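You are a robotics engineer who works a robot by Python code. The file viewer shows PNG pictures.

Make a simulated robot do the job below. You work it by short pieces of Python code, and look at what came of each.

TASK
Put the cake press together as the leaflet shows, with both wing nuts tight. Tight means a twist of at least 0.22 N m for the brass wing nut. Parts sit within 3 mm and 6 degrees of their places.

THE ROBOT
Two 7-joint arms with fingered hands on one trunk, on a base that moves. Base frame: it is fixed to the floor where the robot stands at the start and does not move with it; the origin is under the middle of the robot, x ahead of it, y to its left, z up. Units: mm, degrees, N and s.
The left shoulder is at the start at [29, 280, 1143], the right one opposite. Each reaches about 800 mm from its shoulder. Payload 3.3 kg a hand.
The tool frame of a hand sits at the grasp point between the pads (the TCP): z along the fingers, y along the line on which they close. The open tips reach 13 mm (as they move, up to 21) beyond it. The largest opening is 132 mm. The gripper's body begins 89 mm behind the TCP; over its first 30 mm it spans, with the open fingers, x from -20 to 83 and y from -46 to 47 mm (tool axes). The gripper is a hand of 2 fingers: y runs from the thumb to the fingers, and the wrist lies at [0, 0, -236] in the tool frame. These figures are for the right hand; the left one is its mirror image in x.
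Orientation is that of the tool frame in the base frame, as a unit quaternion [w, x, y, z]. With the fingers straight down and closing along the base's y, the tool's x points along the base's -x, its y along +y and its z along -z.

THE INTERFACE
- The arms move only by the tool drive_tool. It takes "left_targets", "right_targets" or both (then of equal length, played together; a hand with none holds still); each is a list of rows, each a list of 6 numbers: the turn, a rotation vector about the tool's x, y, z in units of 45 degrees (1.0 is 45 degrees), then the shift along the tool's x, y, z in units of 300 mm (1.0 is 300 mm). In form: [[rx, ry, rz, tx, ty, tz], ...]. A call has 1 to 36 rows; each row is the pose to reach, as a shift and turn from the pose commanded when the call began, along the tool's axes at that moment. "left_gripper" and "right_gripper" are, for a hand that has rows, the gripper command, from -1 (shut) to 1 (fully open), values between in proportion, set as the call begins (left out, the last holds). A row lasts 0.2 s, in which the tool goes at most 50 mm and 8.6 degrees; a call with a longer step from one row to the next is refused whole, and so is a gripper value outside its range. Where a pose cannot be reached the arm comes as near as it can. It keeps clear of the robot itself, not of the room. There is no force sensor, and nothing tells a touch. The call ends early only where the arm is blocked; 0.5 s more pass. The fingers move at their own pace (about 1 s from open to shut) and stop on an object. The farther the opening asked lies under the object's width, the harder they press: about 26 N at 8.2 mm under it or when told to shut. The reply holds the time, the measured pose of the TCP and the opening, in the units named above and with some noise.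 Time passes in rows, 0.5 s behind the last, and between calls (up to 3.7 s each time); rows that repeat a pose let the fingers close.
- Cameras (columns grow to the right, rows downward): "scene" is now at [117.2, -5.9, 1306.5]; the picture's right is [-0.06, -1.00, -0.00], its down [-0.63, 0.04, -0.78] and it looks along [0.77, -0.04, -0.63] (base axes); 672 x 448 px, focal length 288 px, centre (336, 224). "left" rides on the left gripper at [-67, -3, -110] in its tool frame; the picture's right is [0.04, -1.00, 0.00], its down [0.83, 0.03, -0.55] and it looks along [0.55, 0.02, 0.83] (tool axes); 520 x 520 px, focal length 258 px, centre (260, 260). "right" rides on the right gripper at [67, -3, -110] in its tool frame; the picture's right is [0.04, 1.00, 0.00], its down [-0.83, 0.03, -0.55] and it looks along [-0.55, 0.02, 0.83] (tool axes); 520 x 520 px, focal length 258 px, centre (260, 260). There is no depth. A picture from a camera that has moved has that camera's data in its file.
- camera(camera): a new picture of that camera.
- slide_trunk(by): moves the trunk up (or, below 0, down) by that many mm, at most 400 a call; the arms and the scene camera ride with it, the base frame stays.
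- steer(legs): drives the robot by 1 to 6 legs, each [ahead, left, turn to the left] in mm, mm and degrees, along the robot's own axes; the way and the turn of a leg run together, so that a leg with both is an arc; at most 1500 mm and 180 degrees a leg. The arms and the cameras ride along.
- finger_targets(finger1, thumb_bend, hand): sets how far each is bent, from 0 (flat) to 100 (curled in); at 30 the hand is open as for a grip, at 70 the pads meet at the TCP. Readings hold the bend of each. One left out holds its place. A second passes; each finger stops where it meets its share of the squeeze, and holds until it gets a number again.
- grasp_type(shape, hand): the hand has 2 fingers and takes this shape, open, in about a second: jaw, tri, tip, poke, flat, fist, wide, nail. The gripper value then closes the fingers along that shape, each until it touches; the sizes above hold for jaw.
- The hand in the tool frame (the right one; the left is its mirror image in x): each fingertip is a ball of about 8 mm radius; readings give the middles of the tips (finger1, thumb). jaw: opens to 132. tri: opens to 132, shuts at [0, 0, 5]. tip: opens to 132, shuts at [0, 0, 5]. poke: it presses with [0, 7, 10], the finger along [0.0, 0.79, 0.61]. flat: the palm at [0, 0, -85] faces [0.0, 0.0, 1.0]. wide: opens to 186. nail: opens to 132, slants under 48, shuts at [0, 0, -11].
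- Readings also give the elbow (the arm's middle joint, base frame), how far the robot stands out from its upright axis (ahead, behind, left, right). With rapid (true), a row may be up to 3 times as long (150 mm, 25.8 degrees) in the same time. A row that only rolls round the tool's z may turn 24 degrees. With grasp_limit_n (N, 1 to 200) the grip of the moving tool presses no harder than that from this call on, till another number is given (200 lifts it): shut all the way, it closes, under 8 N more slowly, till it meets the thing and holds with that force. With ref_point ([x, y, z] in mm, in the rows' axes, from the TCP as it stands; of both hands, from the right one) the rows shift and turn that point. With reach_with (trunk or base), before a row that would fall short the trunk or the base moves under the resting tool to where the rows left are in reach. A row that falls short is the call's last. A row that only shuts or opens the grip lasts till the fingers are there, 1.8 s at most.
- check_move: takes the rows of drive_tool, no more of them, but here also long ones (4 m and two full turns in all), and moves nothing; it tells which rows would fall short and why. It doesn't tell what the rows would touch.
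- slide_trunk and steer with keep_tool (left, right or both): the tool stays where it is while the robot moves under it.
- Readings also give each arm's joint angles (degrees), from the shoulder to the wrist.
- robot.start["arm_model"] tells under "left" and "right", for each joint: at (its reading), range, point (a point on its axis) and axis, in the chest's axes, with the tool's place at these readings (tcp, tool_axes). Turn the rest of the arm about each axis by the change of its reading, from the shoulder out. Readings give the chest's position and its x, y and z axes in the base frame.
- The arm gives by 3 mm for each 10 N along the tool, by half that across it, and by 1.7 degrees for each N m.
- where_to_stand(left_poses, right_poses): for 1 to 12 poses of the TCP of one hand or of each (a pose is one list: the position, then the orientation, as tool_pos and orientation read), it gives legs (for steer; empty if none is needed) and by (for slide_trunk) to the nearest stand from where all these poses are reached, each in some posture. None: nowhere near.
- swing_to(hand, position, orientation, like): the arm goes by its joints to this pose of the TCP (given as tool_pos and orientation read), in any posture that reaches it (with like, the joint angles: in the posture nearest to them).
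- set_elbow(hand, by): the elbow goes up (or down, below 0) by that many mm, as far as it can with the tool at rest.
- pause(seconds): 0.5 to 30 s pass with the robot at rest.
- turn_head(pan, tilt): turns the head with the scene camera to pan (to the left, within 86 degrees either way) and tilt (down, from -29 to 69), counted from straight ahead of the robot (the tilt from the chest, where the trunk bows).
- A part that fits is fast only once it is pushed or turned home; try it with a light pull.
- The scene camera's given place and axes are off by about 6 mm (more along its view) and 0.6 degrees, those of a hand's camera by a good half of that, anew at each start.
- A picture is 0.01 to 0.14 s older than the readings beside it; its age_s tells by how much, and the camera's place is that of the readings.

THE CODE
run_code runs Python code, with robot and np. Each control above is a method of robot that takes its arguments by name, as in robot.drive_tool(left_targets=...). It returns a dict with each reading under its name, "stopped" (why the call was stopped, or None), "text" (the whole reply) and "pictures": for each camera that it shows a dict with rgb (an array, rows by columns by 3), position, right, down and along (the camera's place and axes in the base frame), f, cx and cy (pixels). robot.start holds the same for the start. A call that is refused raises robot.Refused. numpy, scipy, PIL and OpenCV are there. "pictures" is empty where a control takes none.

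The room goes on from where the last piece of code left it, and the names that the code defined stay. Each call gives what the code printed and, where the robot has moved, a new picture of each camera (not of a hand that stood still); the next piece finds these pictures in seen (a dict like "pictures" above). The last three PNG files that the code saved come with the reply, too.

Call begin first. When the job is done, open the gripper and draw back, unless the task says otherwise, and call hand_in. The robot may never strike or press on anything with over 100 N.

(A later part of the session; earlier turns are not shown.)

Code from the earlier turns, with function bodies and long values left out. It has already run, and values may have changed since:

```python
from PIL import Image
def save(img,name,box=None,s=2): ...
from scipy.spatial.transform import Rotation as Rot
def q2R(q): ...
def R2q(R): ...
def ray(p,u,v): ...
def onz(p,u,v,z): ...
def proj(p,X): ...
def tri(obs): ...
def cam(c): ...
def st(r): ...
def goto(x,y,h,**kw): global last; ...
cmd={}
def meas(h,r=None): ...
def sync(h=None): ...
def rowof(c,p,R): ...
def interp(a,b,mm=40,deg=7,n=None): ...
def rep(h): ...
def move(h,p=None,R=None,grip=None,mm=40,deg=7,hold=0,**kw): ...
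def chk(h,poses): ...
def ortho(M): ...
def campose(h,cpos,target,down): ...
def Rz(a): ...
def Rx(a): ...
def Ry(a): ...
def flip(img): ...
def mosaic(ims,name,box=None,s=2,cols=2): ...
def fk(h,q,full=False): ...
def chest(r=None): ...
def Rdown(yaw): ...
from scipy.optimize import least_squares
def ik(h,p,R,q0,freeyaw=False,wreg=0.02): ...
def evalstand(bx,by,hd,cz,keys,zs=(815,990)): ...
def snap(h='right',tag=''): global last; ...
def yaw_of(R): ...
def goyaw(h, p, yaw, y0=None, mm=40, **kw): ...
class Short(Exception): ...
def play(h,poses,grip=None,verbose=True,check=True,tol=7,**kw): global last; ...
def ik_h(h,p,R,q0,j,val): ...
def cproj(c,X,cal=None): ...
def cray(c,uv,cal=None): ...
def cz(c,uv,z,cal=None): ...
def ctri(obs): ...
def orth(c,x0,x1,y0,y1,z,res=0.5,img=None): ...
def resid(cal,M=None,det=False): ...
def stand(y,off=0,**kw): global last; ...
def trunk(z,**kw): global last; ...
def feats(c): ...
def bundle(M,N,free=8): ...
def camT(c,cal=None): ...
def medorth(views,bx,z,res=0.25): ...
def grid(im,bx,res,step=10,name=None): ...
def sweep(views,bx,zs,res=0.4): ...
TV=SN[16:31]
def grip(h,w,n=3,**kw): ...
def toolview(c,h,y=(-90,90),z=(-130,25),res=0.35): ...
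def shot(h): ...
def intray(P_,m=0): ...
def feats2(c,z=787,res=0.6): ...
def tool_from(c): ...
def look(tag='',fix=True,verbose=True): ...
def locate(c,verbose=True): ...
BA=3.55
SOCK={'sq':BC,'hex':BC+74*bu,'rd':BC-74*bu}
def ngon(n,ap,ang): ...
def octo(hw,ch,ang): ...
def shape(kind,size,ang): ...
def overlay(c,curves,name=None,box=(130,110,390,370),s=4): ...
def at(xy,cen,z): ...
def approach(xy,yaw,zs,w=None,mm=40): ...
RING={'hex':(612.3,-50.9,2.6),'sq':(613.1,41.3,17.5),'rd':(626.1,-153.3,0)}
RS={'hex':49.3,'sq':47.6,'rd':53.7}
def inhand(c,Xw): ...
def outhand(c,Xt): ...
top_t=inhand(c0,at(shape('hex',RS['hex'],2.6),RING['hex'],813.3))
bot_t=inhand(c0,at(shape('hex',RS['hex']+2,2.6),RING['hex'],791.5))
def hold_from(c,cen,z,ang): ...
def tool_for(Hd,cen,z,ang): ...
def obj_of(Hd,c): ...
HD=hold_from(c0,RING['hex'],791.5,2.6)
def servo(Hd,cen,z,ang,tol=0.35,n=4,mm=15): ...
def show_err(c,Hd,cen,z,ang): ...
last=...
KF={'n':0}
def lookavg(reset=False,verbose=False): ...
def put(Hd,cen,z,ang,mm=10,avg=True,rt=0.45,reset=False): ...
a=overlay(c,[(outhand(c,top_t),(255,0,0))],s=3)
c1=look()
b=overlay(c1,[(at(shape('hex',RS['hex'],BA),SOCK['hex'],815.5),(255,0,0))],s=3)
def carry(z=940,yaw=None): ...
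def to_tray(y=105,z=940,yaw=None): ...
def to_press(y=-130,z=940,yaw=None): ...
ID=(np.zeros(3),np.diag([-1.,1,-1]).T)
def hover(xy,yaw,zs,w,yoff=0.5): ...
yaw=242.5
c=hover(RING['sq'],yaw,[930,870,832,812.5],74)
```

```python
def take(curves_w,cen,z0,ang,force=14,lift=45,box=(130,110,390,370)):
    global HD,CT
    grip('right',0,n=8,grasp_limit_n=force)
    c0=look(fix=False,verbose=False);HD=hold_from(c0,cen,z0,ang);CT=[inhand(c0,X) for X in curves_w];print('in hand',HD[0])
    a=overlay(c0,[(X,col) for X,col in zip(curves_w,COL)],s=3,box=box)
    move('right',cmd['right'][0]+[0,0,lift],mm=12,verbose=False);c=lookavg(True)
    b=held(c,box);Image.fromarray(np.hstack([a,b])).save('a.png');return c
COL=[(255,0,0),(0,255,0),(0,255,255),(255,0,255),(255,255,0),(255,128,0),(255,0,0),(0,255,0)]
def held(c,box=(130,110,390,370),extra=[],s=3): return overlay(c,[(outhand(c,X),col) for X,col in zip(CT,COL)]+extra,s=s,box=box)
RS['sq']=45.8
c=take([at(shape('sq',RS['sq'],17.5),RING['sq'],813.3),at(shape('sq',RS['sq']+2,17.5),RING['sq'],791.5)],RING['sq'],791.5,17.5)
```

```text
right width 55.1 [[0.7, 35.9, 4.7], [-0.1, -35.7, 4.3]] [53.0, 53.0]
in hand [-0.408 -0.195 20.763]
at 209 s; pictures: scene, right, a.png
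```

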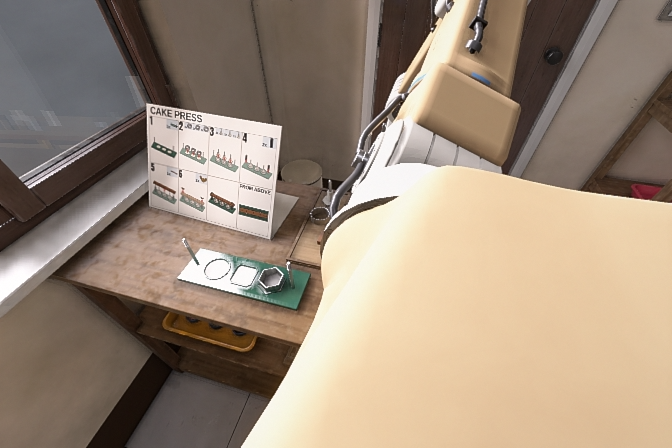

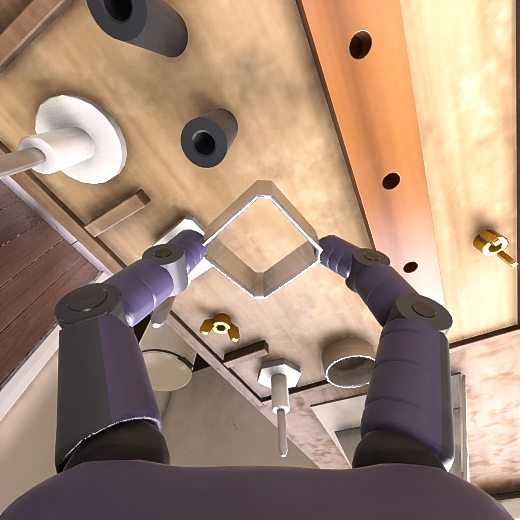

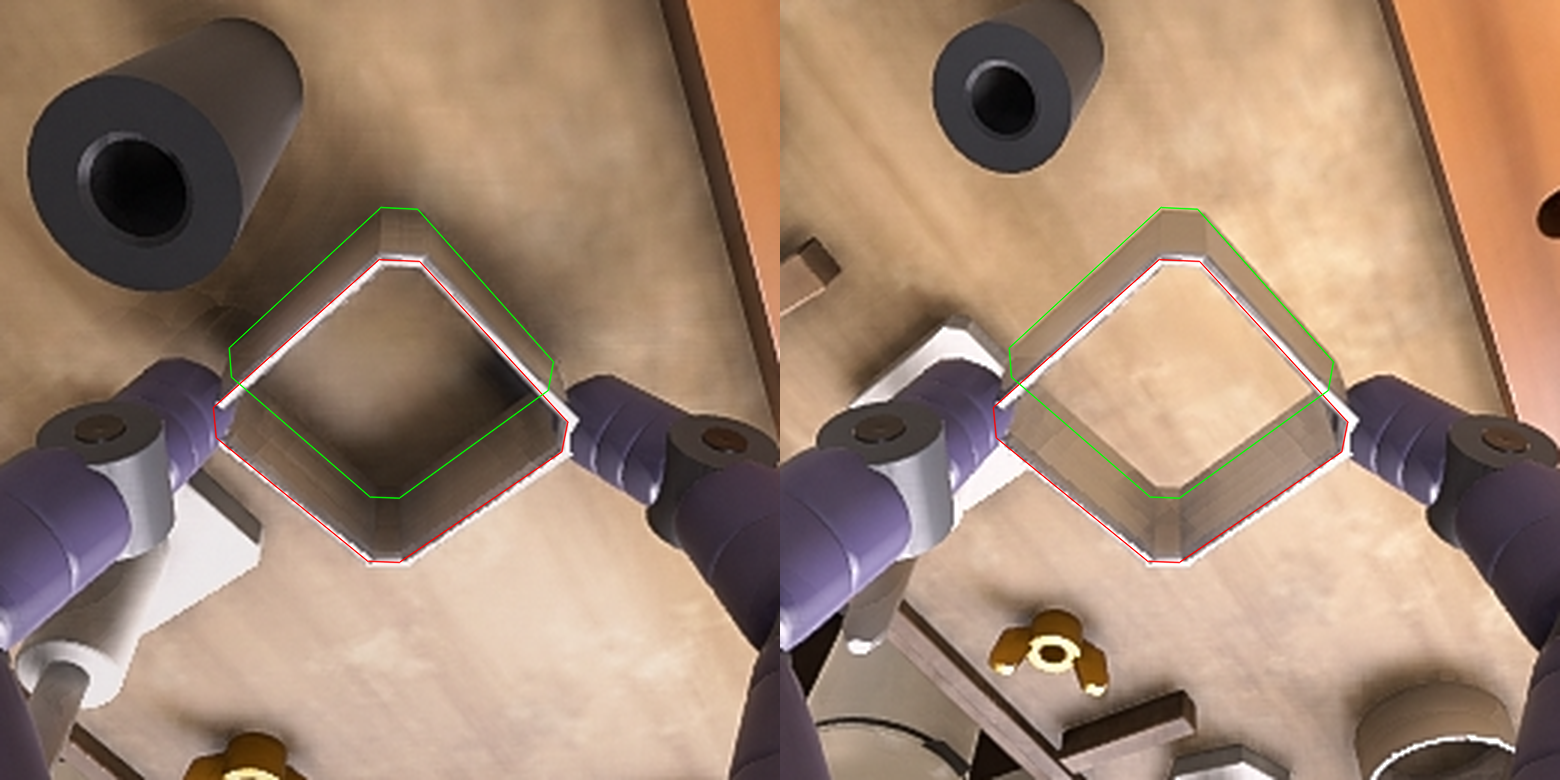

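```python
def shift_hold(d):
    global HD,CT
    HD=(HD[0]+np.array(d),HD[1]);CT=[X+np.array(d) for X in CT]
shift_hold([0,0.5,0])
to_press(-150)
move('right',*tool_for(HD,SOCK['sq'],905,BA),verbose=False);lookavg(True)
for z in (850,820,805,800): c=put(HD,SOCK['sq'],z,BA,mm=25 if z>815 else 10)
Image.fromarray(held(c,extra=[(at(shape('sq',50.3,BA),SOCK['sq'],796.5),(0,0,255))],s=4)).save('a.png')
```

```text
stopped: None | t 213.4 | base [1472.2, -149.7, -86.4] | chest [1470.0, -152.6, 1231.5] | out [322.0, 299.0, 371.0, 665.0]
z 850 err [-0.63  0.02 -0.12] [ 0.36 -0.01  0.34] w 55.1
z 820 err [-0.31  0.11 -0.09] [-0.22  0.27 -0.16] w 55.1
z 805 err [ 0.86 -0.73  0.09] [-0.19  0.32 -0.18] w 55.1
z 800 err [ 0.29 -0.85  0.45] [-0.19  0.29 -0.17] w 55.1
at 219 s; pictures: scene, right, left, a.png
```

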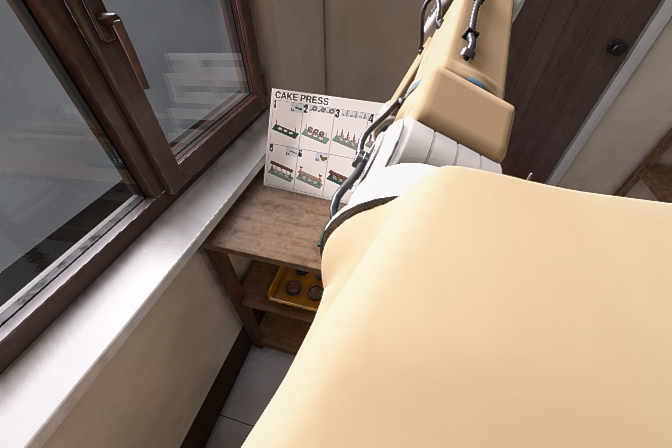

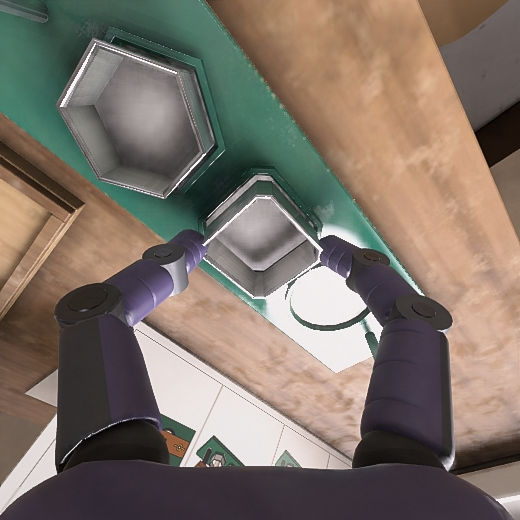

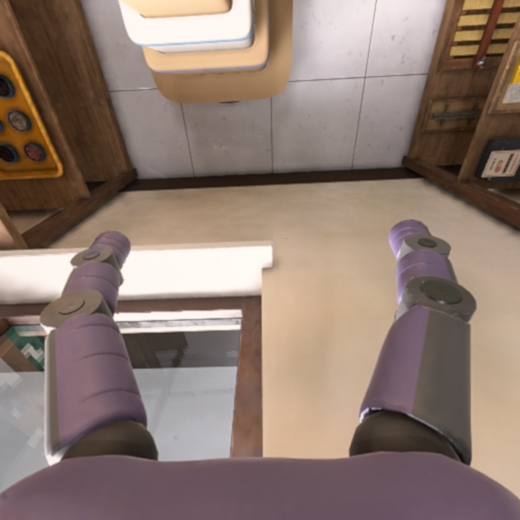

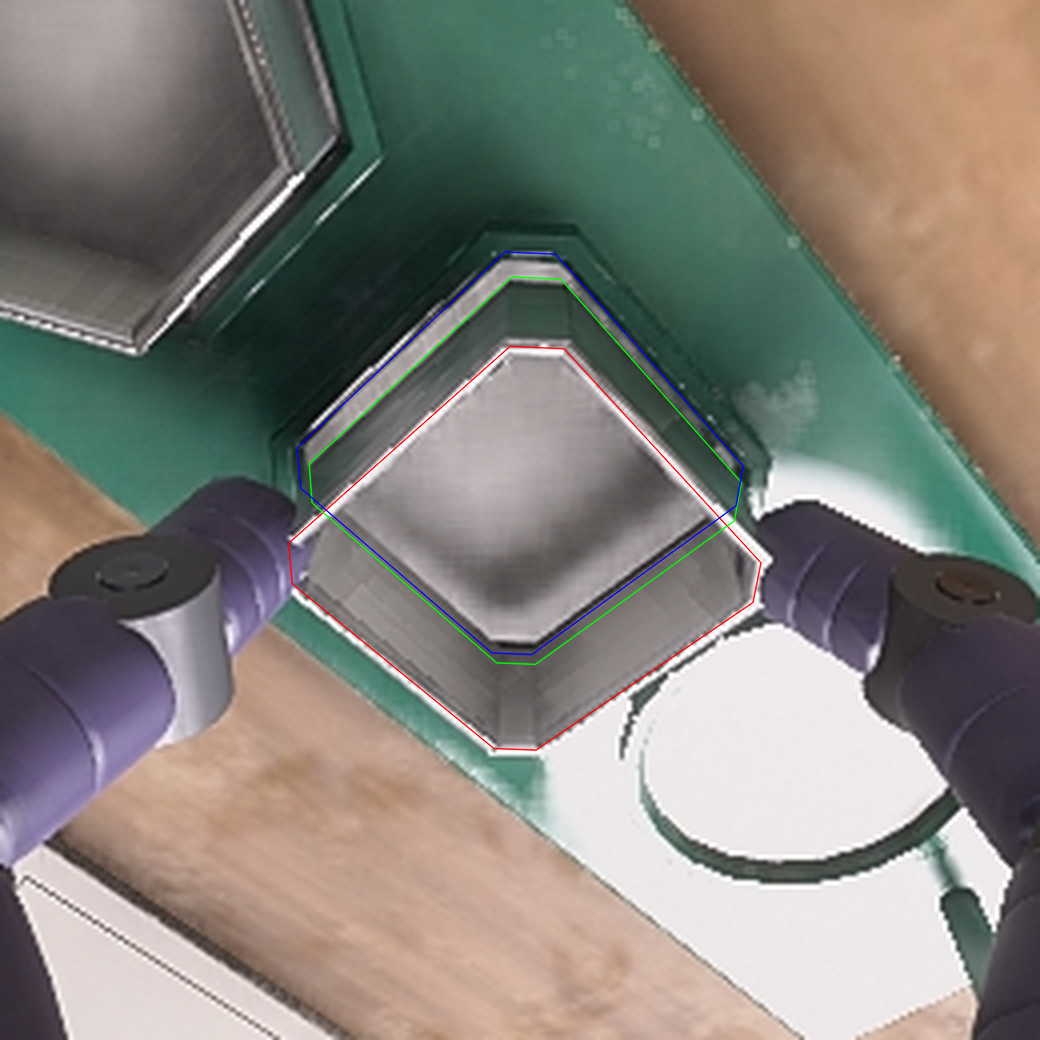

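```python
for k in range(3):
    c=put(HD,SOCK['sq'],799.5-0.3*k,BA)
    if np.linalg.norm(c['e'][:2])<0.5: break
for z in (796.5,794,792.5): c=put(HD,SOCK['sq'],z,BA,avg=False)
a=held(c)
if c['e'][2]+792.5<794.9:
    grip('right',72,n=4)
    move('right',cmd['right'][0]+[0,0,30],mm=15,verbose=False);c1=look()
    b=overlay(c1,[(at(shape('sq',RS['sq'],BA),SOCK['sq'],815.8),(255,0,0))],s=3);a=np.hstack([a,b])
Image.fromarray(a).save('a.png')
```

```text
z 799.5 err [ 0.35 -0.69  1.06] [-0.17  0.31 -0.16] w 55.1
z 799.2 err [-0.   -0.45  0.51] [-0.2   0.28 -0.15] w 55.1
z 796.5 err [ 0.   -0.72  0.38] [-0.19  0.3  -0.16] w 55.1
z 794 err [0.21 0.06 0.17] [-0.22  0.26 -0.15] w 55.1
z 792.5 err [ 0.28 -0.04  1.41] [-0.15  0.32 -0.18] w 55.1
right width 71.6 [[0.2, 45.1, 5.2], [0.3, -44.9, 4.4]] [48.0, 48.0]
locate 254 / 301 d [ 0.53 -0.1   1.59 -0.04  0.06  0.06]
  tool [ 873.77 -258.26  843.61] vs cmd [-0.11 -1.19  0.34] [-0.01  0.03 -0.04]
at 223 s; pictures: scene, right, a.png
```

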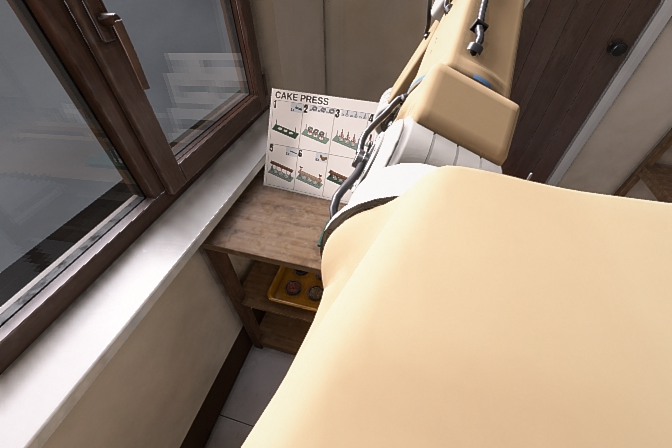

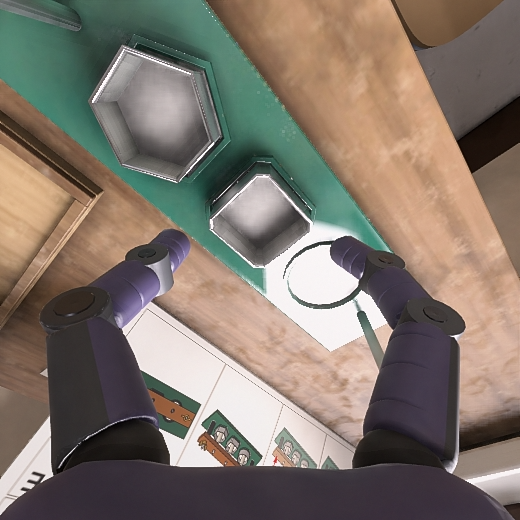

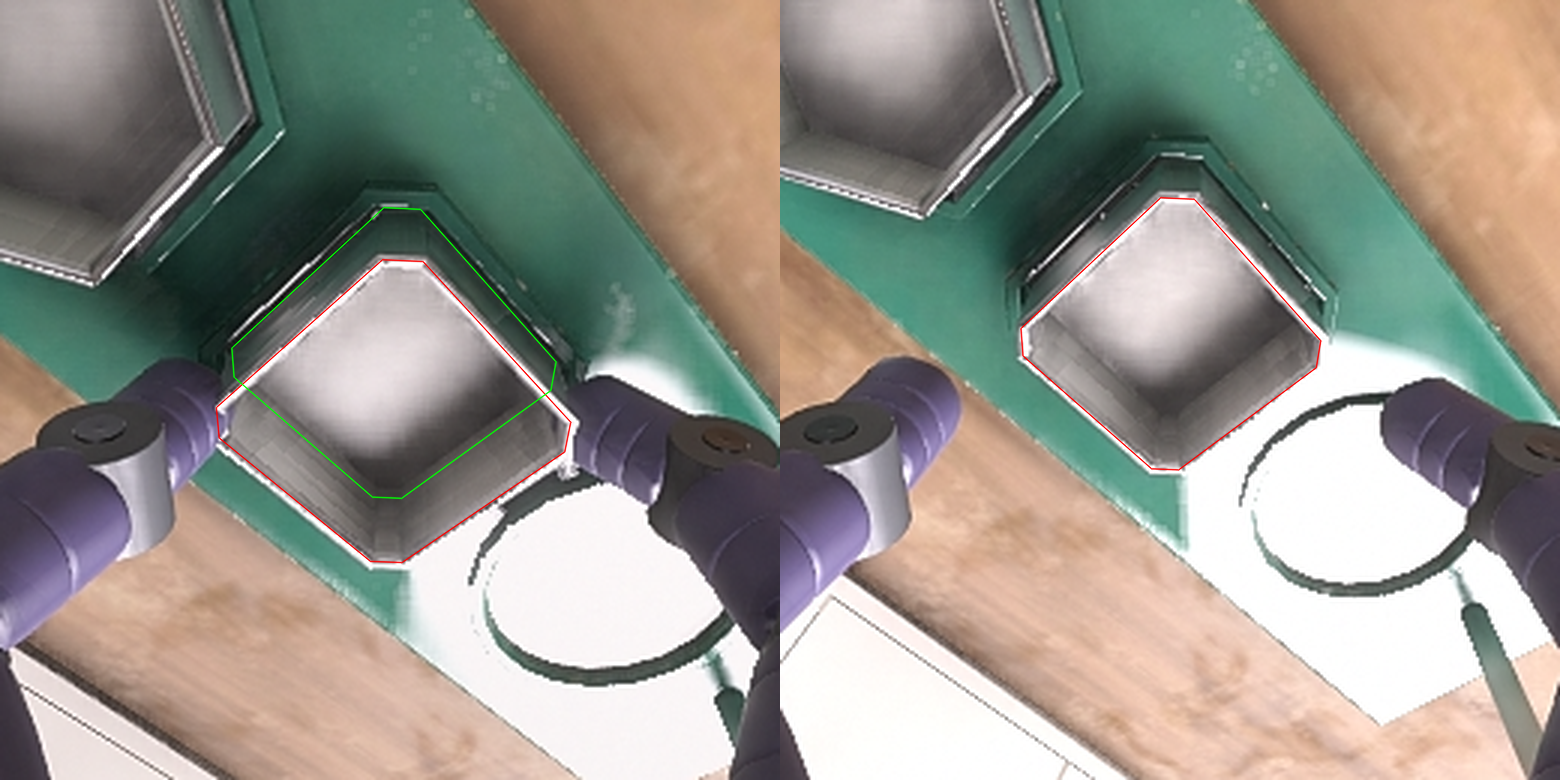

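```python
to_tray(40,yaw=290)
yaw=290
c=hover(RING['rd'],yaw,[930,870,832,812.5],68)
overlay(c,[(at(shape('rd',RS['rd'],0),RING['rd'],813.3),(255,0,0))],'b.png',s=3);
```

```text
stopped: None | t 229.6 | base [1276.7, 37.2, -86.4] | chest [1271.7, 33.8, 1231.3] | out [325.0, 307.0, 372.0, 673.0]
z 870 err [-2.88  0.34 -0.85] [ 0.04 -0.05 -0.11] w 67.7
z 832 err [-1.35 -0.09 -1.14] [-0.   -0.08 -0.09] w 67.7
z 812.5 err [-1.12 -0.59 -1.35] [ 0.09 -0.15 -0.08] w 67.7
at 234 s; pictures: scene, right, left, b.png
```

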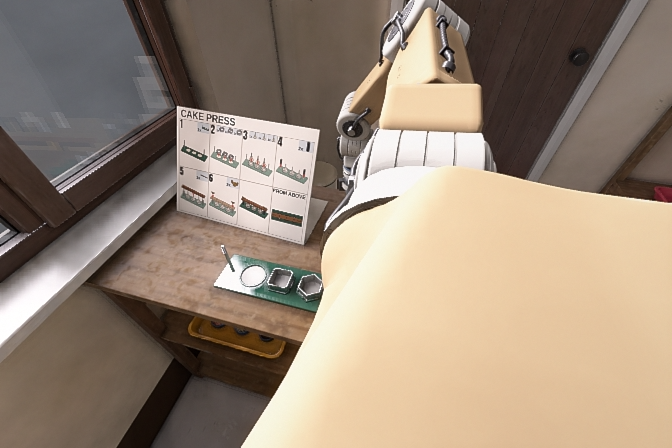

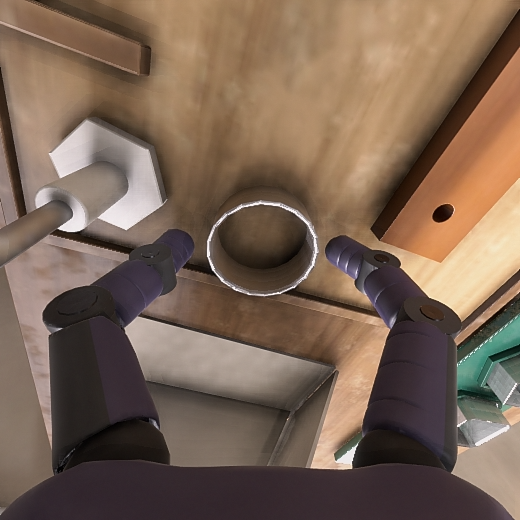

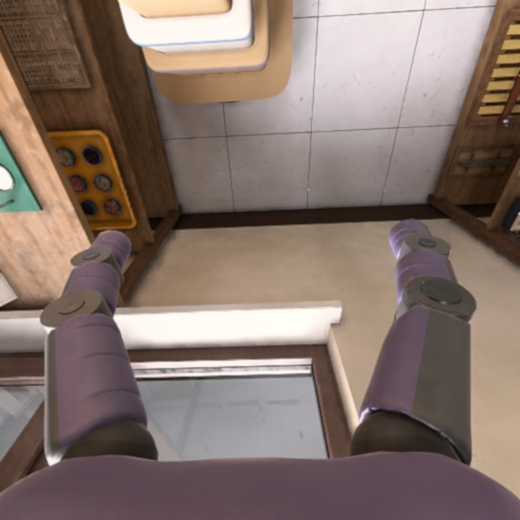

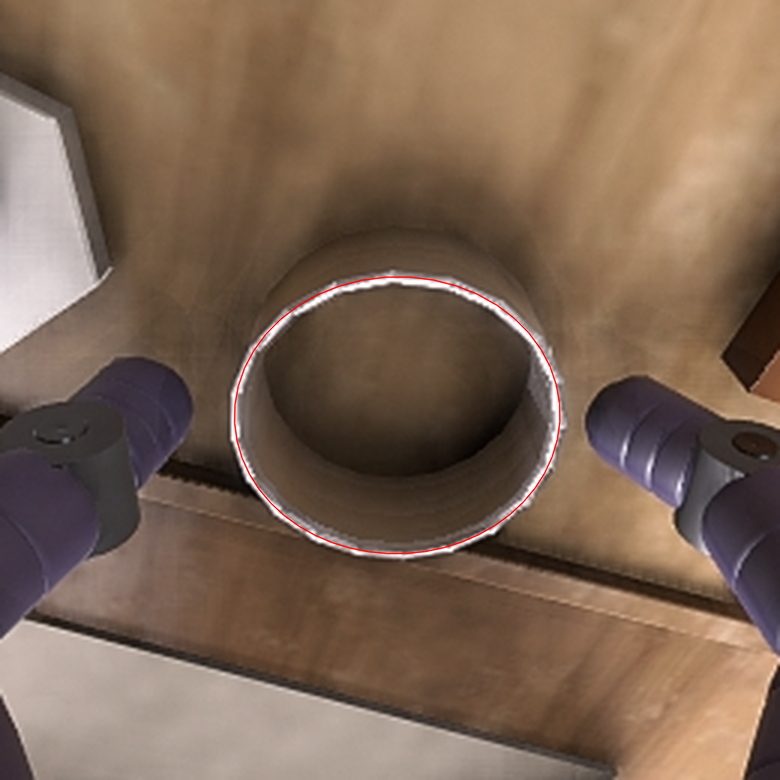

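```python
def lookavg(reset=False,verbose=False):
    c=look(fix=False,verbose=verbose);p,R=c['T']
    if reset: KF['n']=0
    KF['n']+=1;e=p-cmd['right'][0];g=max(1/KF['n'],0.4 if np.linalg.norm(e)<0.9 else 0.7)
    cmd['right']=(cmd['right'][0]+g*e,R);return c
def settle(Hd,cen,z,ang,tol=0.5,n=4):
    for k in range(n):
        c=put(Hd,cen,z,ang)
        if np.linalg.norm(c['e'][:2])<tol and abs(c['e'][2])<1: break
    return c
lookavg()
c=settle(ID,np.array(RING['rd'][:2])+Rdown(yaw)[:2,1]*0.6,812,yaw)
c=take([at(shape('rd',RS['rd'],0),RING['rd'],813.3),at(shape('rd',RS['rd']+2,0),RING['rd'],791.5)],RING['rd'],791.5,0)
```

```text
z 812 err [-0.62 -0.16  0.26] [ 0.03 -0.08 -0.11] w 67.7
z 812 err [-0.    0.29  0.6 ] [-0.   -0.01 -0.14] w 67.7
right width 50.2 [[-0.3, 32.8, 5.3], [-0.2, -33.3, 3.8]] [55.0, 55.0]
in hand [-0.197 -0.697 20.7  ]
at 239 s; pictures: scene, right, a.png
```

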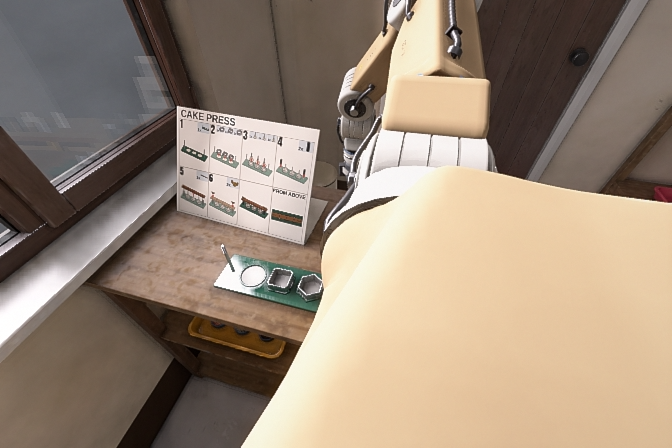

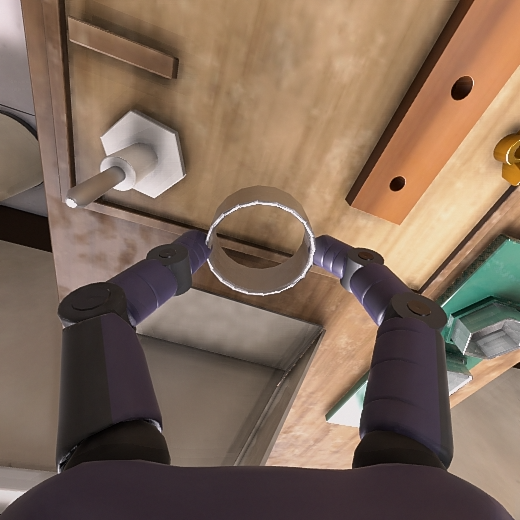

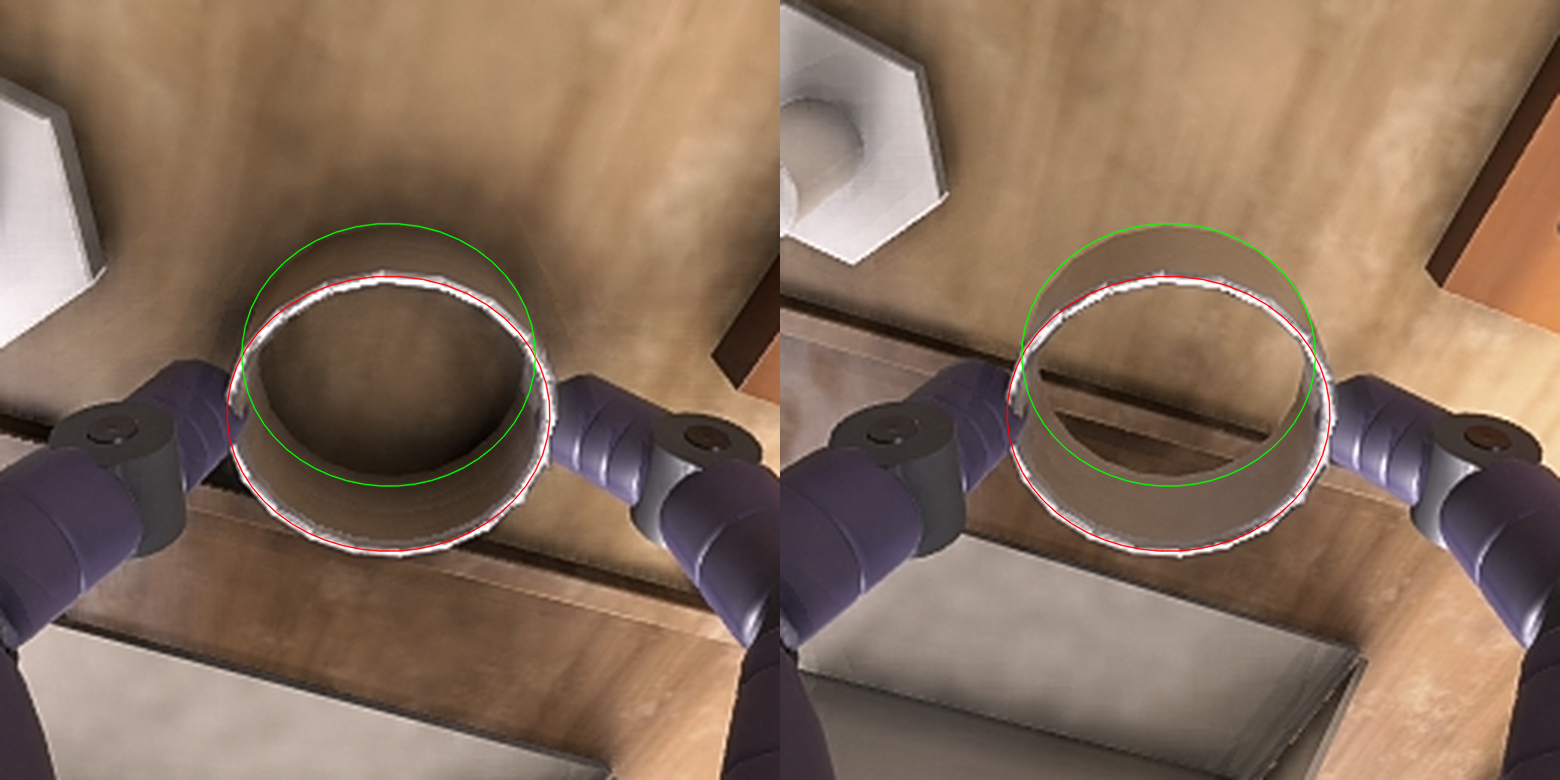

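```python
shift_hold([-0.2,0.35,0])
to_press(-170)
move('right',*tool_for(HD,SOCK['rd'],905,0),verbose=False);lookavg(True)
for z in (850,820,805): c=put(HD,SOCK['rd'],z,0,mm=25 if z>815 else 10)
c=settle(HD,SOCK['rd'],799.8,0)
for z in (796.5,794,792.5): c=put(HD,SOCK['rd'],z,0,avg=False)
a=held(c)
if c['e'][2]+792.5<794.9:
    grip('right',68,n=4)
    move('right',cmd['right'][0]+[0,0,30],mm=15,verbose=False);c1=look()
    b=overlay(c1,[(at(shape('rd',RS['rd'],BA),SOCK['rd'],815.8),(255,0,0))],s=3);a=np.hstack([a,b])
Image.fromarray(a).save('a.png')
```

```text
stopped: None | t 243.7 | base [1472.3, -161.3, -86.3] | chest [1468.9, -170.2, 1230.7] | out [324.0, 296.0, 372.0, 665.0]
z 850 err [0.71 0.69 0.09] [ 0.03 -0.   -0.02] w 49.8
z 820 err [ 0.04 -0.76  0.17] [ 0.06 -0.15 -0.05] w 49.8
z 805 err [-0.61 -0.01 -0.31] [ 0.09 -0.05 -0.01] w 49.8
z 799.8 err [ 0.23  0.53 -0.09] [ 0.08 -0.04 -0.02] w 49.8
z 799.8 err [ 0.12 -0.42  0.13] [ 0.02 -0.04 -0.02] w 49.8
z 796.5 err [-0.15 -0.13  0.28] [ 0.02 -0.04 -0.03] w 49.8
z 794 err [-0.34  0.15  0.45] [ 0.01 -0.05 -0.01] w 49.8
z 792.5 err [-0.27  0.04  1.66] [ 0.06  0.02 -0.03] w 49.8
right width 67.9 [[0.1, 41.2, 4.9], [0.3, -42.2, 3.9]] [49.0, 49.0]
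locate 352 / 400 d [-0.14  0.36  0.21  0.05  0.   -0.07]
  tool [ 878.5  -331.11  843.88] vs cmd [ 0.07 -0.23  0.68] [-0.05  0.14 -0.03]
at 252 s; pictures: scene, right, left, a.png
```

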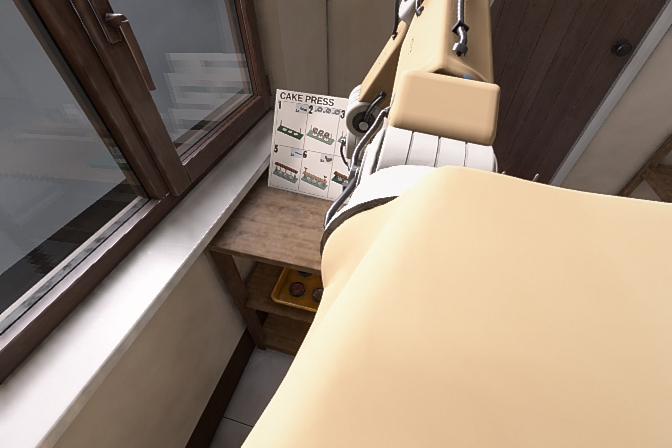

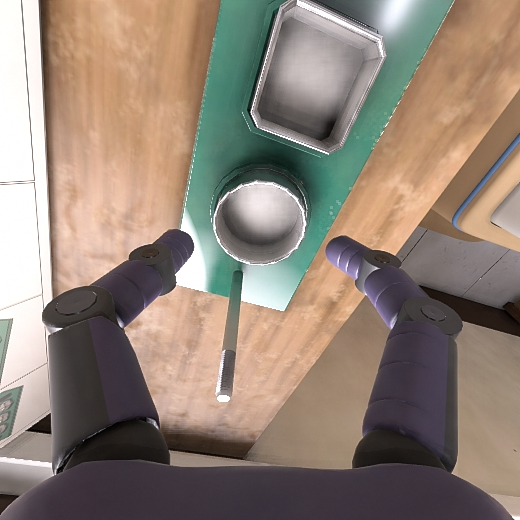

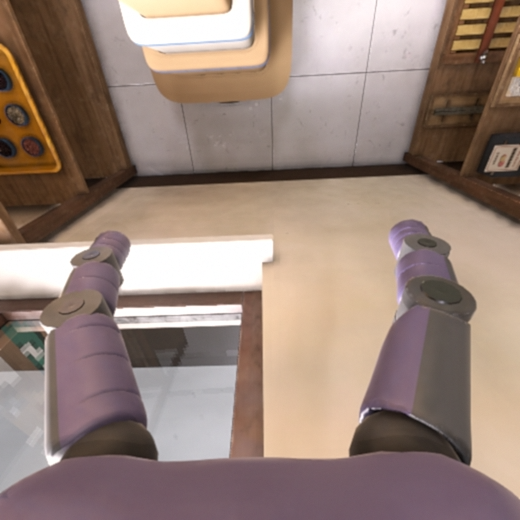

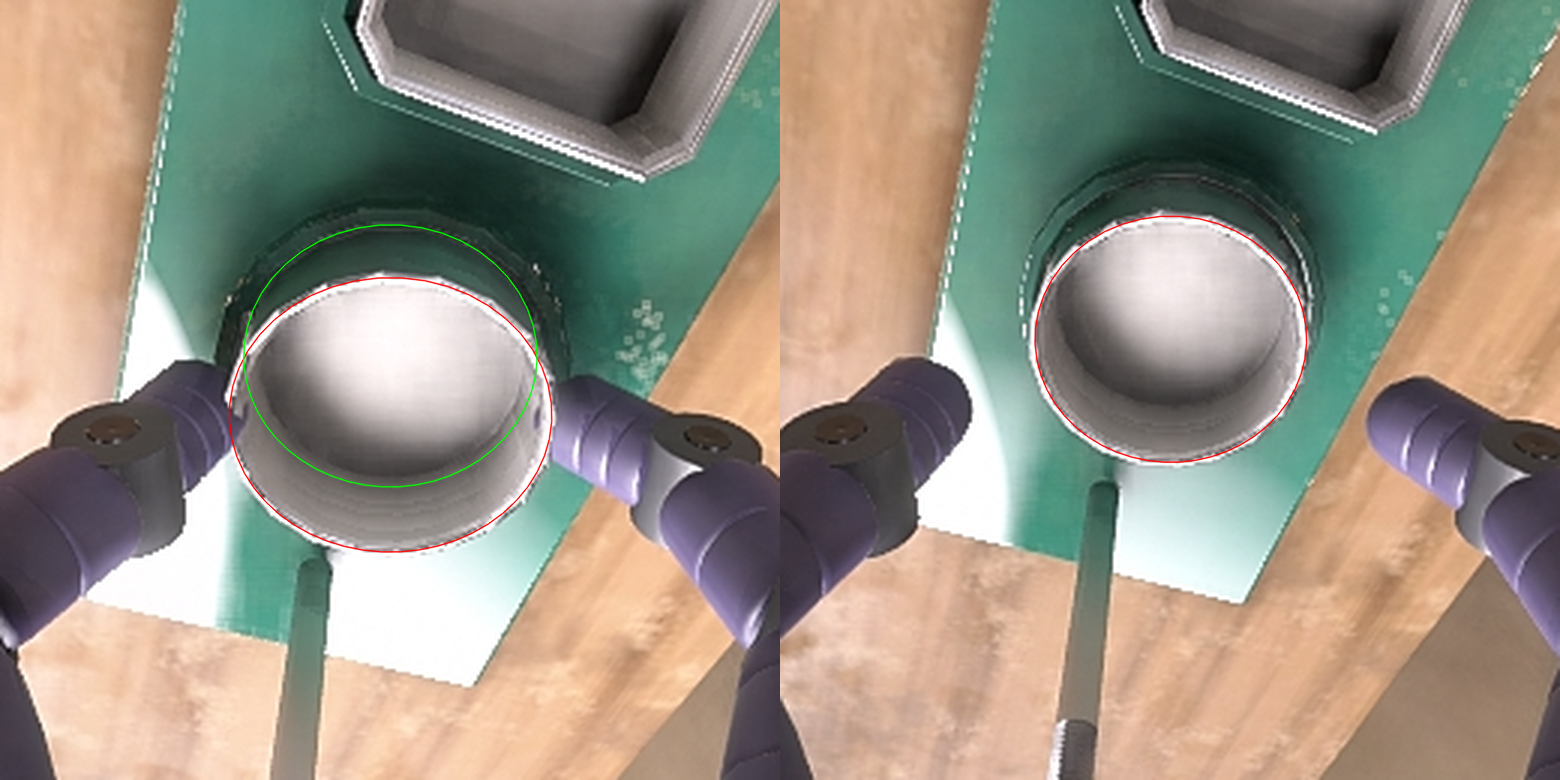

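```python
bx=(500,570,85,160);a=grid(medorth(TV,bx,799.8,0.125),bx,0.125,10)
bx=(575,645,75,160);b=grid(medorth(TV,bx,849.3,0.125),bx,0.125,10)
Image.fromarray(np.hstack([a,b])).save('b.png')
PL={'hex':(547.0,-151.0,-5.5),'sq':(548.4,32.0,13.1)};PS={'hex':44.5,'sq':42.0,'rd':49}
def plcurves(k,cen,ang,z0=791.5):
    return [at(shape(k,PS[k],ang),cen,z0+8.2),at(shape(k,PS[k],ang),cen,z0),at(ngon(32,9,0),cen,z0+44),at(ngon(32,4,0),cen,z0+86)]
to_tray(10,yaw=274)
yaw=274
c=hover(PL['hex'],yaw,[930,895,860,833],36)
overlay(c,list(zip(plcurves('hex',PL['hex'],-5.5),COL)),'a.png',box=(150,130,370,420),s=4);
```

```text
stopped: None | t 256.7 | base [1273.9, 6.4, -86.6] | chest [1273.3, -0.8, 1230.2] | out [327.0, 311.0, 374.0, 669.0]
z 895 err [-0.5   0.1   0.19] [-0.04 -0.08 -0.09] w 34.9
z 860 err [ 0.73  0.81 -0.42] [ 0.   -0.18 -0.1 ] w 34.9
z 833 err [0.03 0.42 0.32] [-0.05 -0.11 -0.08] w 34.9
at 261 s; pictures: scene, right, left, b.png, a.png
```

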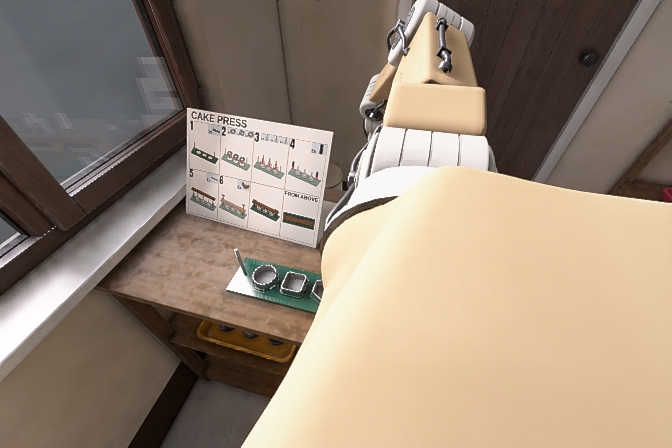

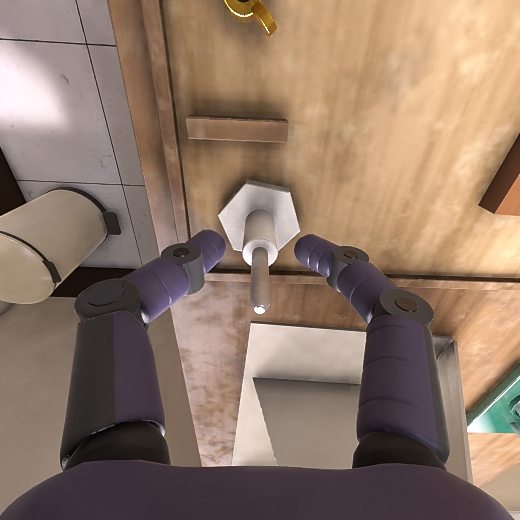

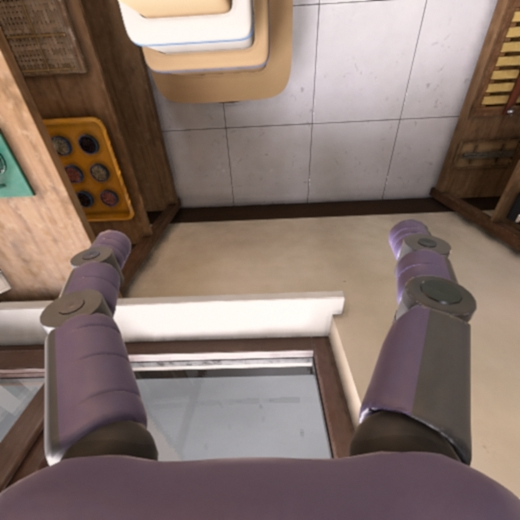

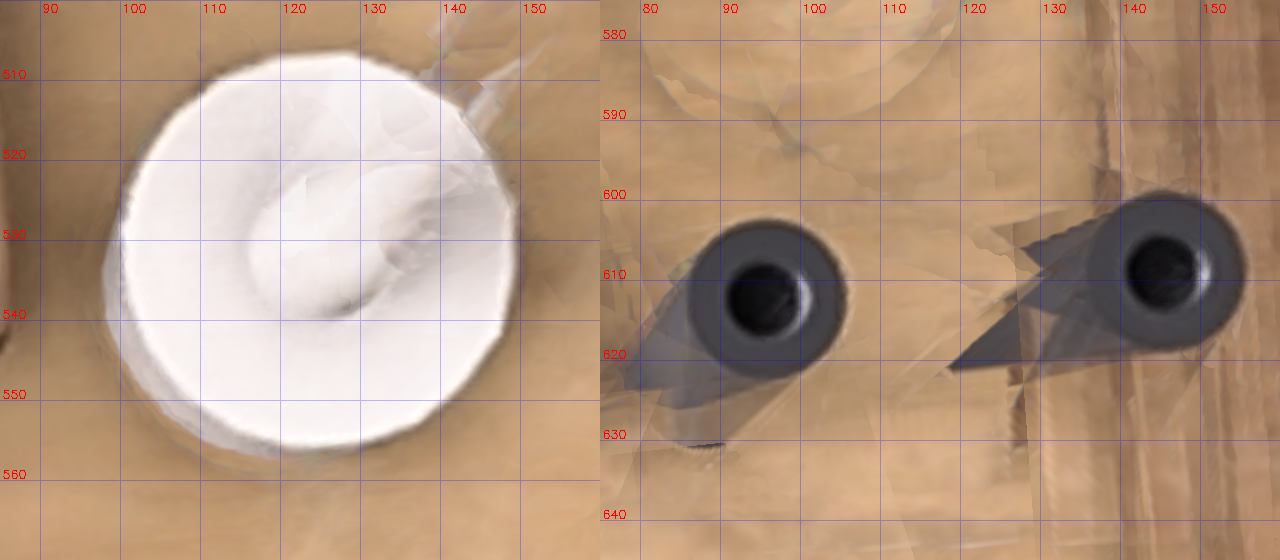

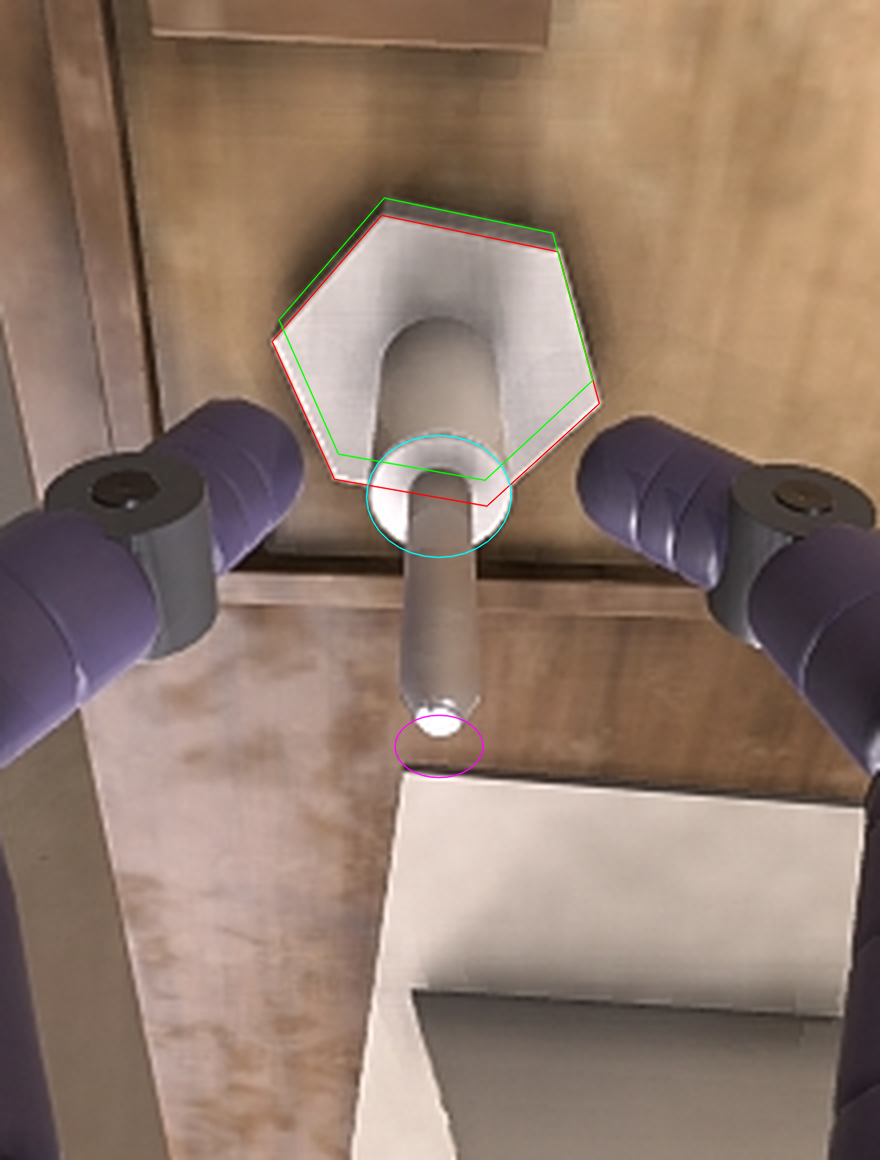

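```python
PL['rd']=(531.3,124.9,0);PS['rd']=49.3;SL={1:(612.3,95.9),2:(608.9,145.8)}
def plcurves(k,cen,ang,z0=791.5):
    return [at(shape(k,PS[k],ang),cen,z0+8.2),at(shape(k,PS[k],ang),cen,z0),at(ngon(32,9,0),cen,z0+44),at(ngon(32,2.2,0),cen,z0+83.2)]
PB=(160,140,360,340)
def held(c,box=(130,110,390,370),extra=[],s=3): return overlay(c,[(outhand(c,X),col) for X,col in zip(CT,COL)]+extra,s=s,box=box)
def take(curves_w,cen,z0,ang,force=14,lift=45,box=(130,110,390,370),s=3):
    global HD,CT
    grip('right',0,n=8,grasp_limit_n=force)
    c0=look(fix=False,verbose=False);HD=hold_from(c0,cen,z0,ang);CT=[inhand(c0,X) for X in curves_w];print('in hand',HD[0])
    a=overlay(c0,[(X,col) for X,col in zip(curves_w,COL)],s=s,box=box)
    move('right',cmd['right'][0]+[0,0,lift],mm=12,verbose=False);c=lookavg(True)
    b=held(c,box,s=s);Image.fromarray(np.hstack([a,b])).save('a.png');return c
c=take(plcurves('hex',PL['hex'],-5.5),PL['hex'],791.5,-5.5,box=PB,s=4)
```

```text
right width 14.4 [[-0.3, 15.3, 4.7], [-0.3, -14.1, 3.9]] [66.0, 66.0]
in hand [-0.351 -0.581 42.085]
at 265 s; pictures: scene, right, a.png
```

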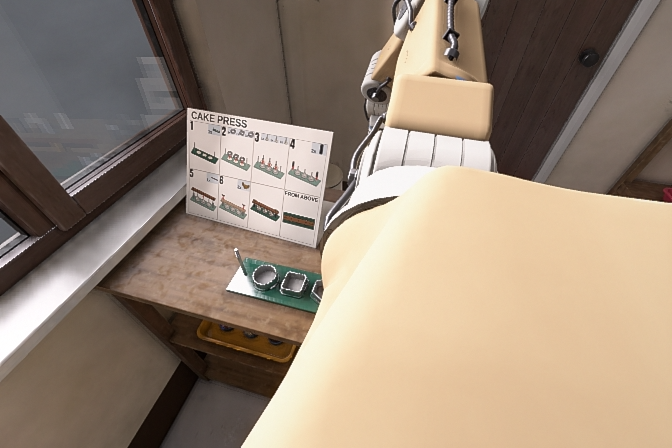

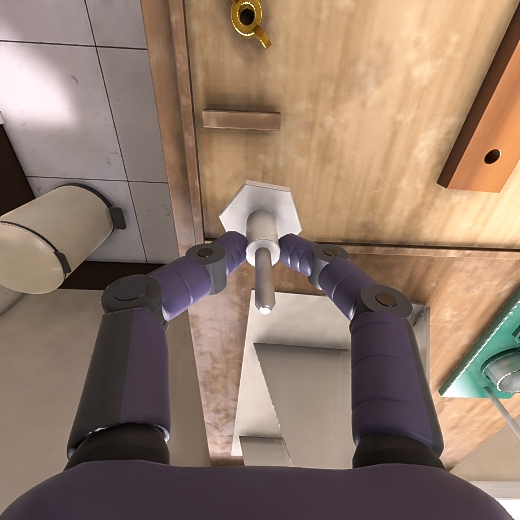

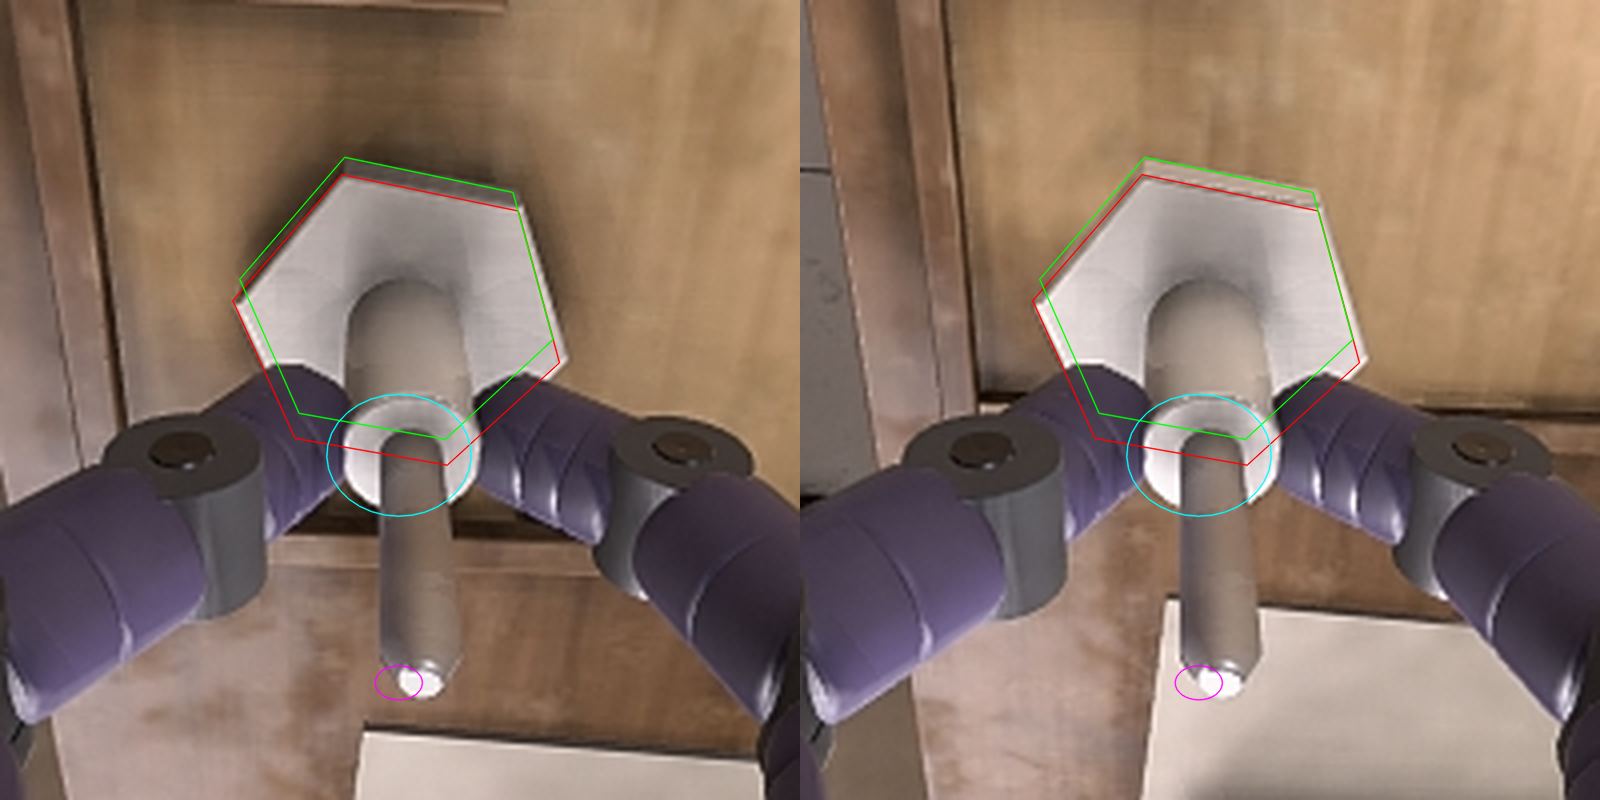

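```python
def refit(c,Xt,px,box,s,xoff=0,sg=(2,2,1,3,3,3)):
    global HD,CT
    uv=(np.array(px,float)-[xoff,0]+0.5)/s-0.5+np.array(box[:2]);Xt=np.array(Xt);piv=np.array([0,0,5.])
    def tf(x,X): return (X-piv)@Rot.from_rotvec(np.radians(x[3:])).as_matrix().T+piv+x[:3]
    r=least_squares(lambda x:np.r_[((cproj(c,outhand(c,tf(x,Xt)))-uv)/0.35).ravel(),x/np.array(sg)],np.zeros(6));x=r.x
    print('refit',x.round(2),'res px',(r.fun[:-6]*0.35).round(1))
    HD=(tf(x,HD[0]),Rot.from_rotvec(np.radians(x[3:])).as_matrix()@HD[1]);CT=[tf(x,X) for X in CT]
def nearest(c,X,px,box,s,xoff=0):
    uv=(cproj(c,outhand(c,X))-np.array(box[:2])+0.5)*s-0.5+[xoff,0];return [X[np.linalg.norm(uv-p,axis=1).argmin()] for p in px]
pv=[(1145,178),(1321,209),(1368,359),(1037,303)]
refit(c,nearest(c,CT[0],pv,PB,4,800)+[CT[2][:-1].mean(0),CT[3][:-1].mean(0)],pv+[(1211.5,455),(1220,683)],PB,4,800)
a=held(c,PB,s=4)
to_press(-90,z=955)
move('right',*tool_for(HD,SOCK['hex'],905,BA),verbose=False);lookavg(True)
for z in (860,835,824): c=put(HD,SOCK['hex'],z,BA,mm=25 if z>830 else 10)
b=held(c,PB,s=4,extra=[(at(shape('hex',RS['hex'],BA),SOCK['hex'],815.8),(0,0,255))])
Image.fromarray(np.hstack([a,b])).save('a.png')
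```

```text
refit [ 0.12  1.4  -0.12  0.78 -0.17 -1.15] res px [ 0.1 -0.5  0.3 -0.2 -0.5 -0.   0.3  0.4 -0.2  0.6  0.  -0.2]
stopped: None | t 269.1 | base [1468.1, -88.6, -86.3] | chest [1466.1, -95.2, 1230.2] | out [325.0, 310.0, 372.0, 656.0]
z 860 err [-0.5  -0.21  0.86] [-0.04  0.23  0.28] w 14.5
z 835 err [-0.76  0.68  0.29] [0.   0.23 0.25] w 14.5
z 824 err [-0.04  0.14  1.24] [-0.09  0.25  0.26] w 14.5
at 273 s; pictures: scene, right, left, a.png
```

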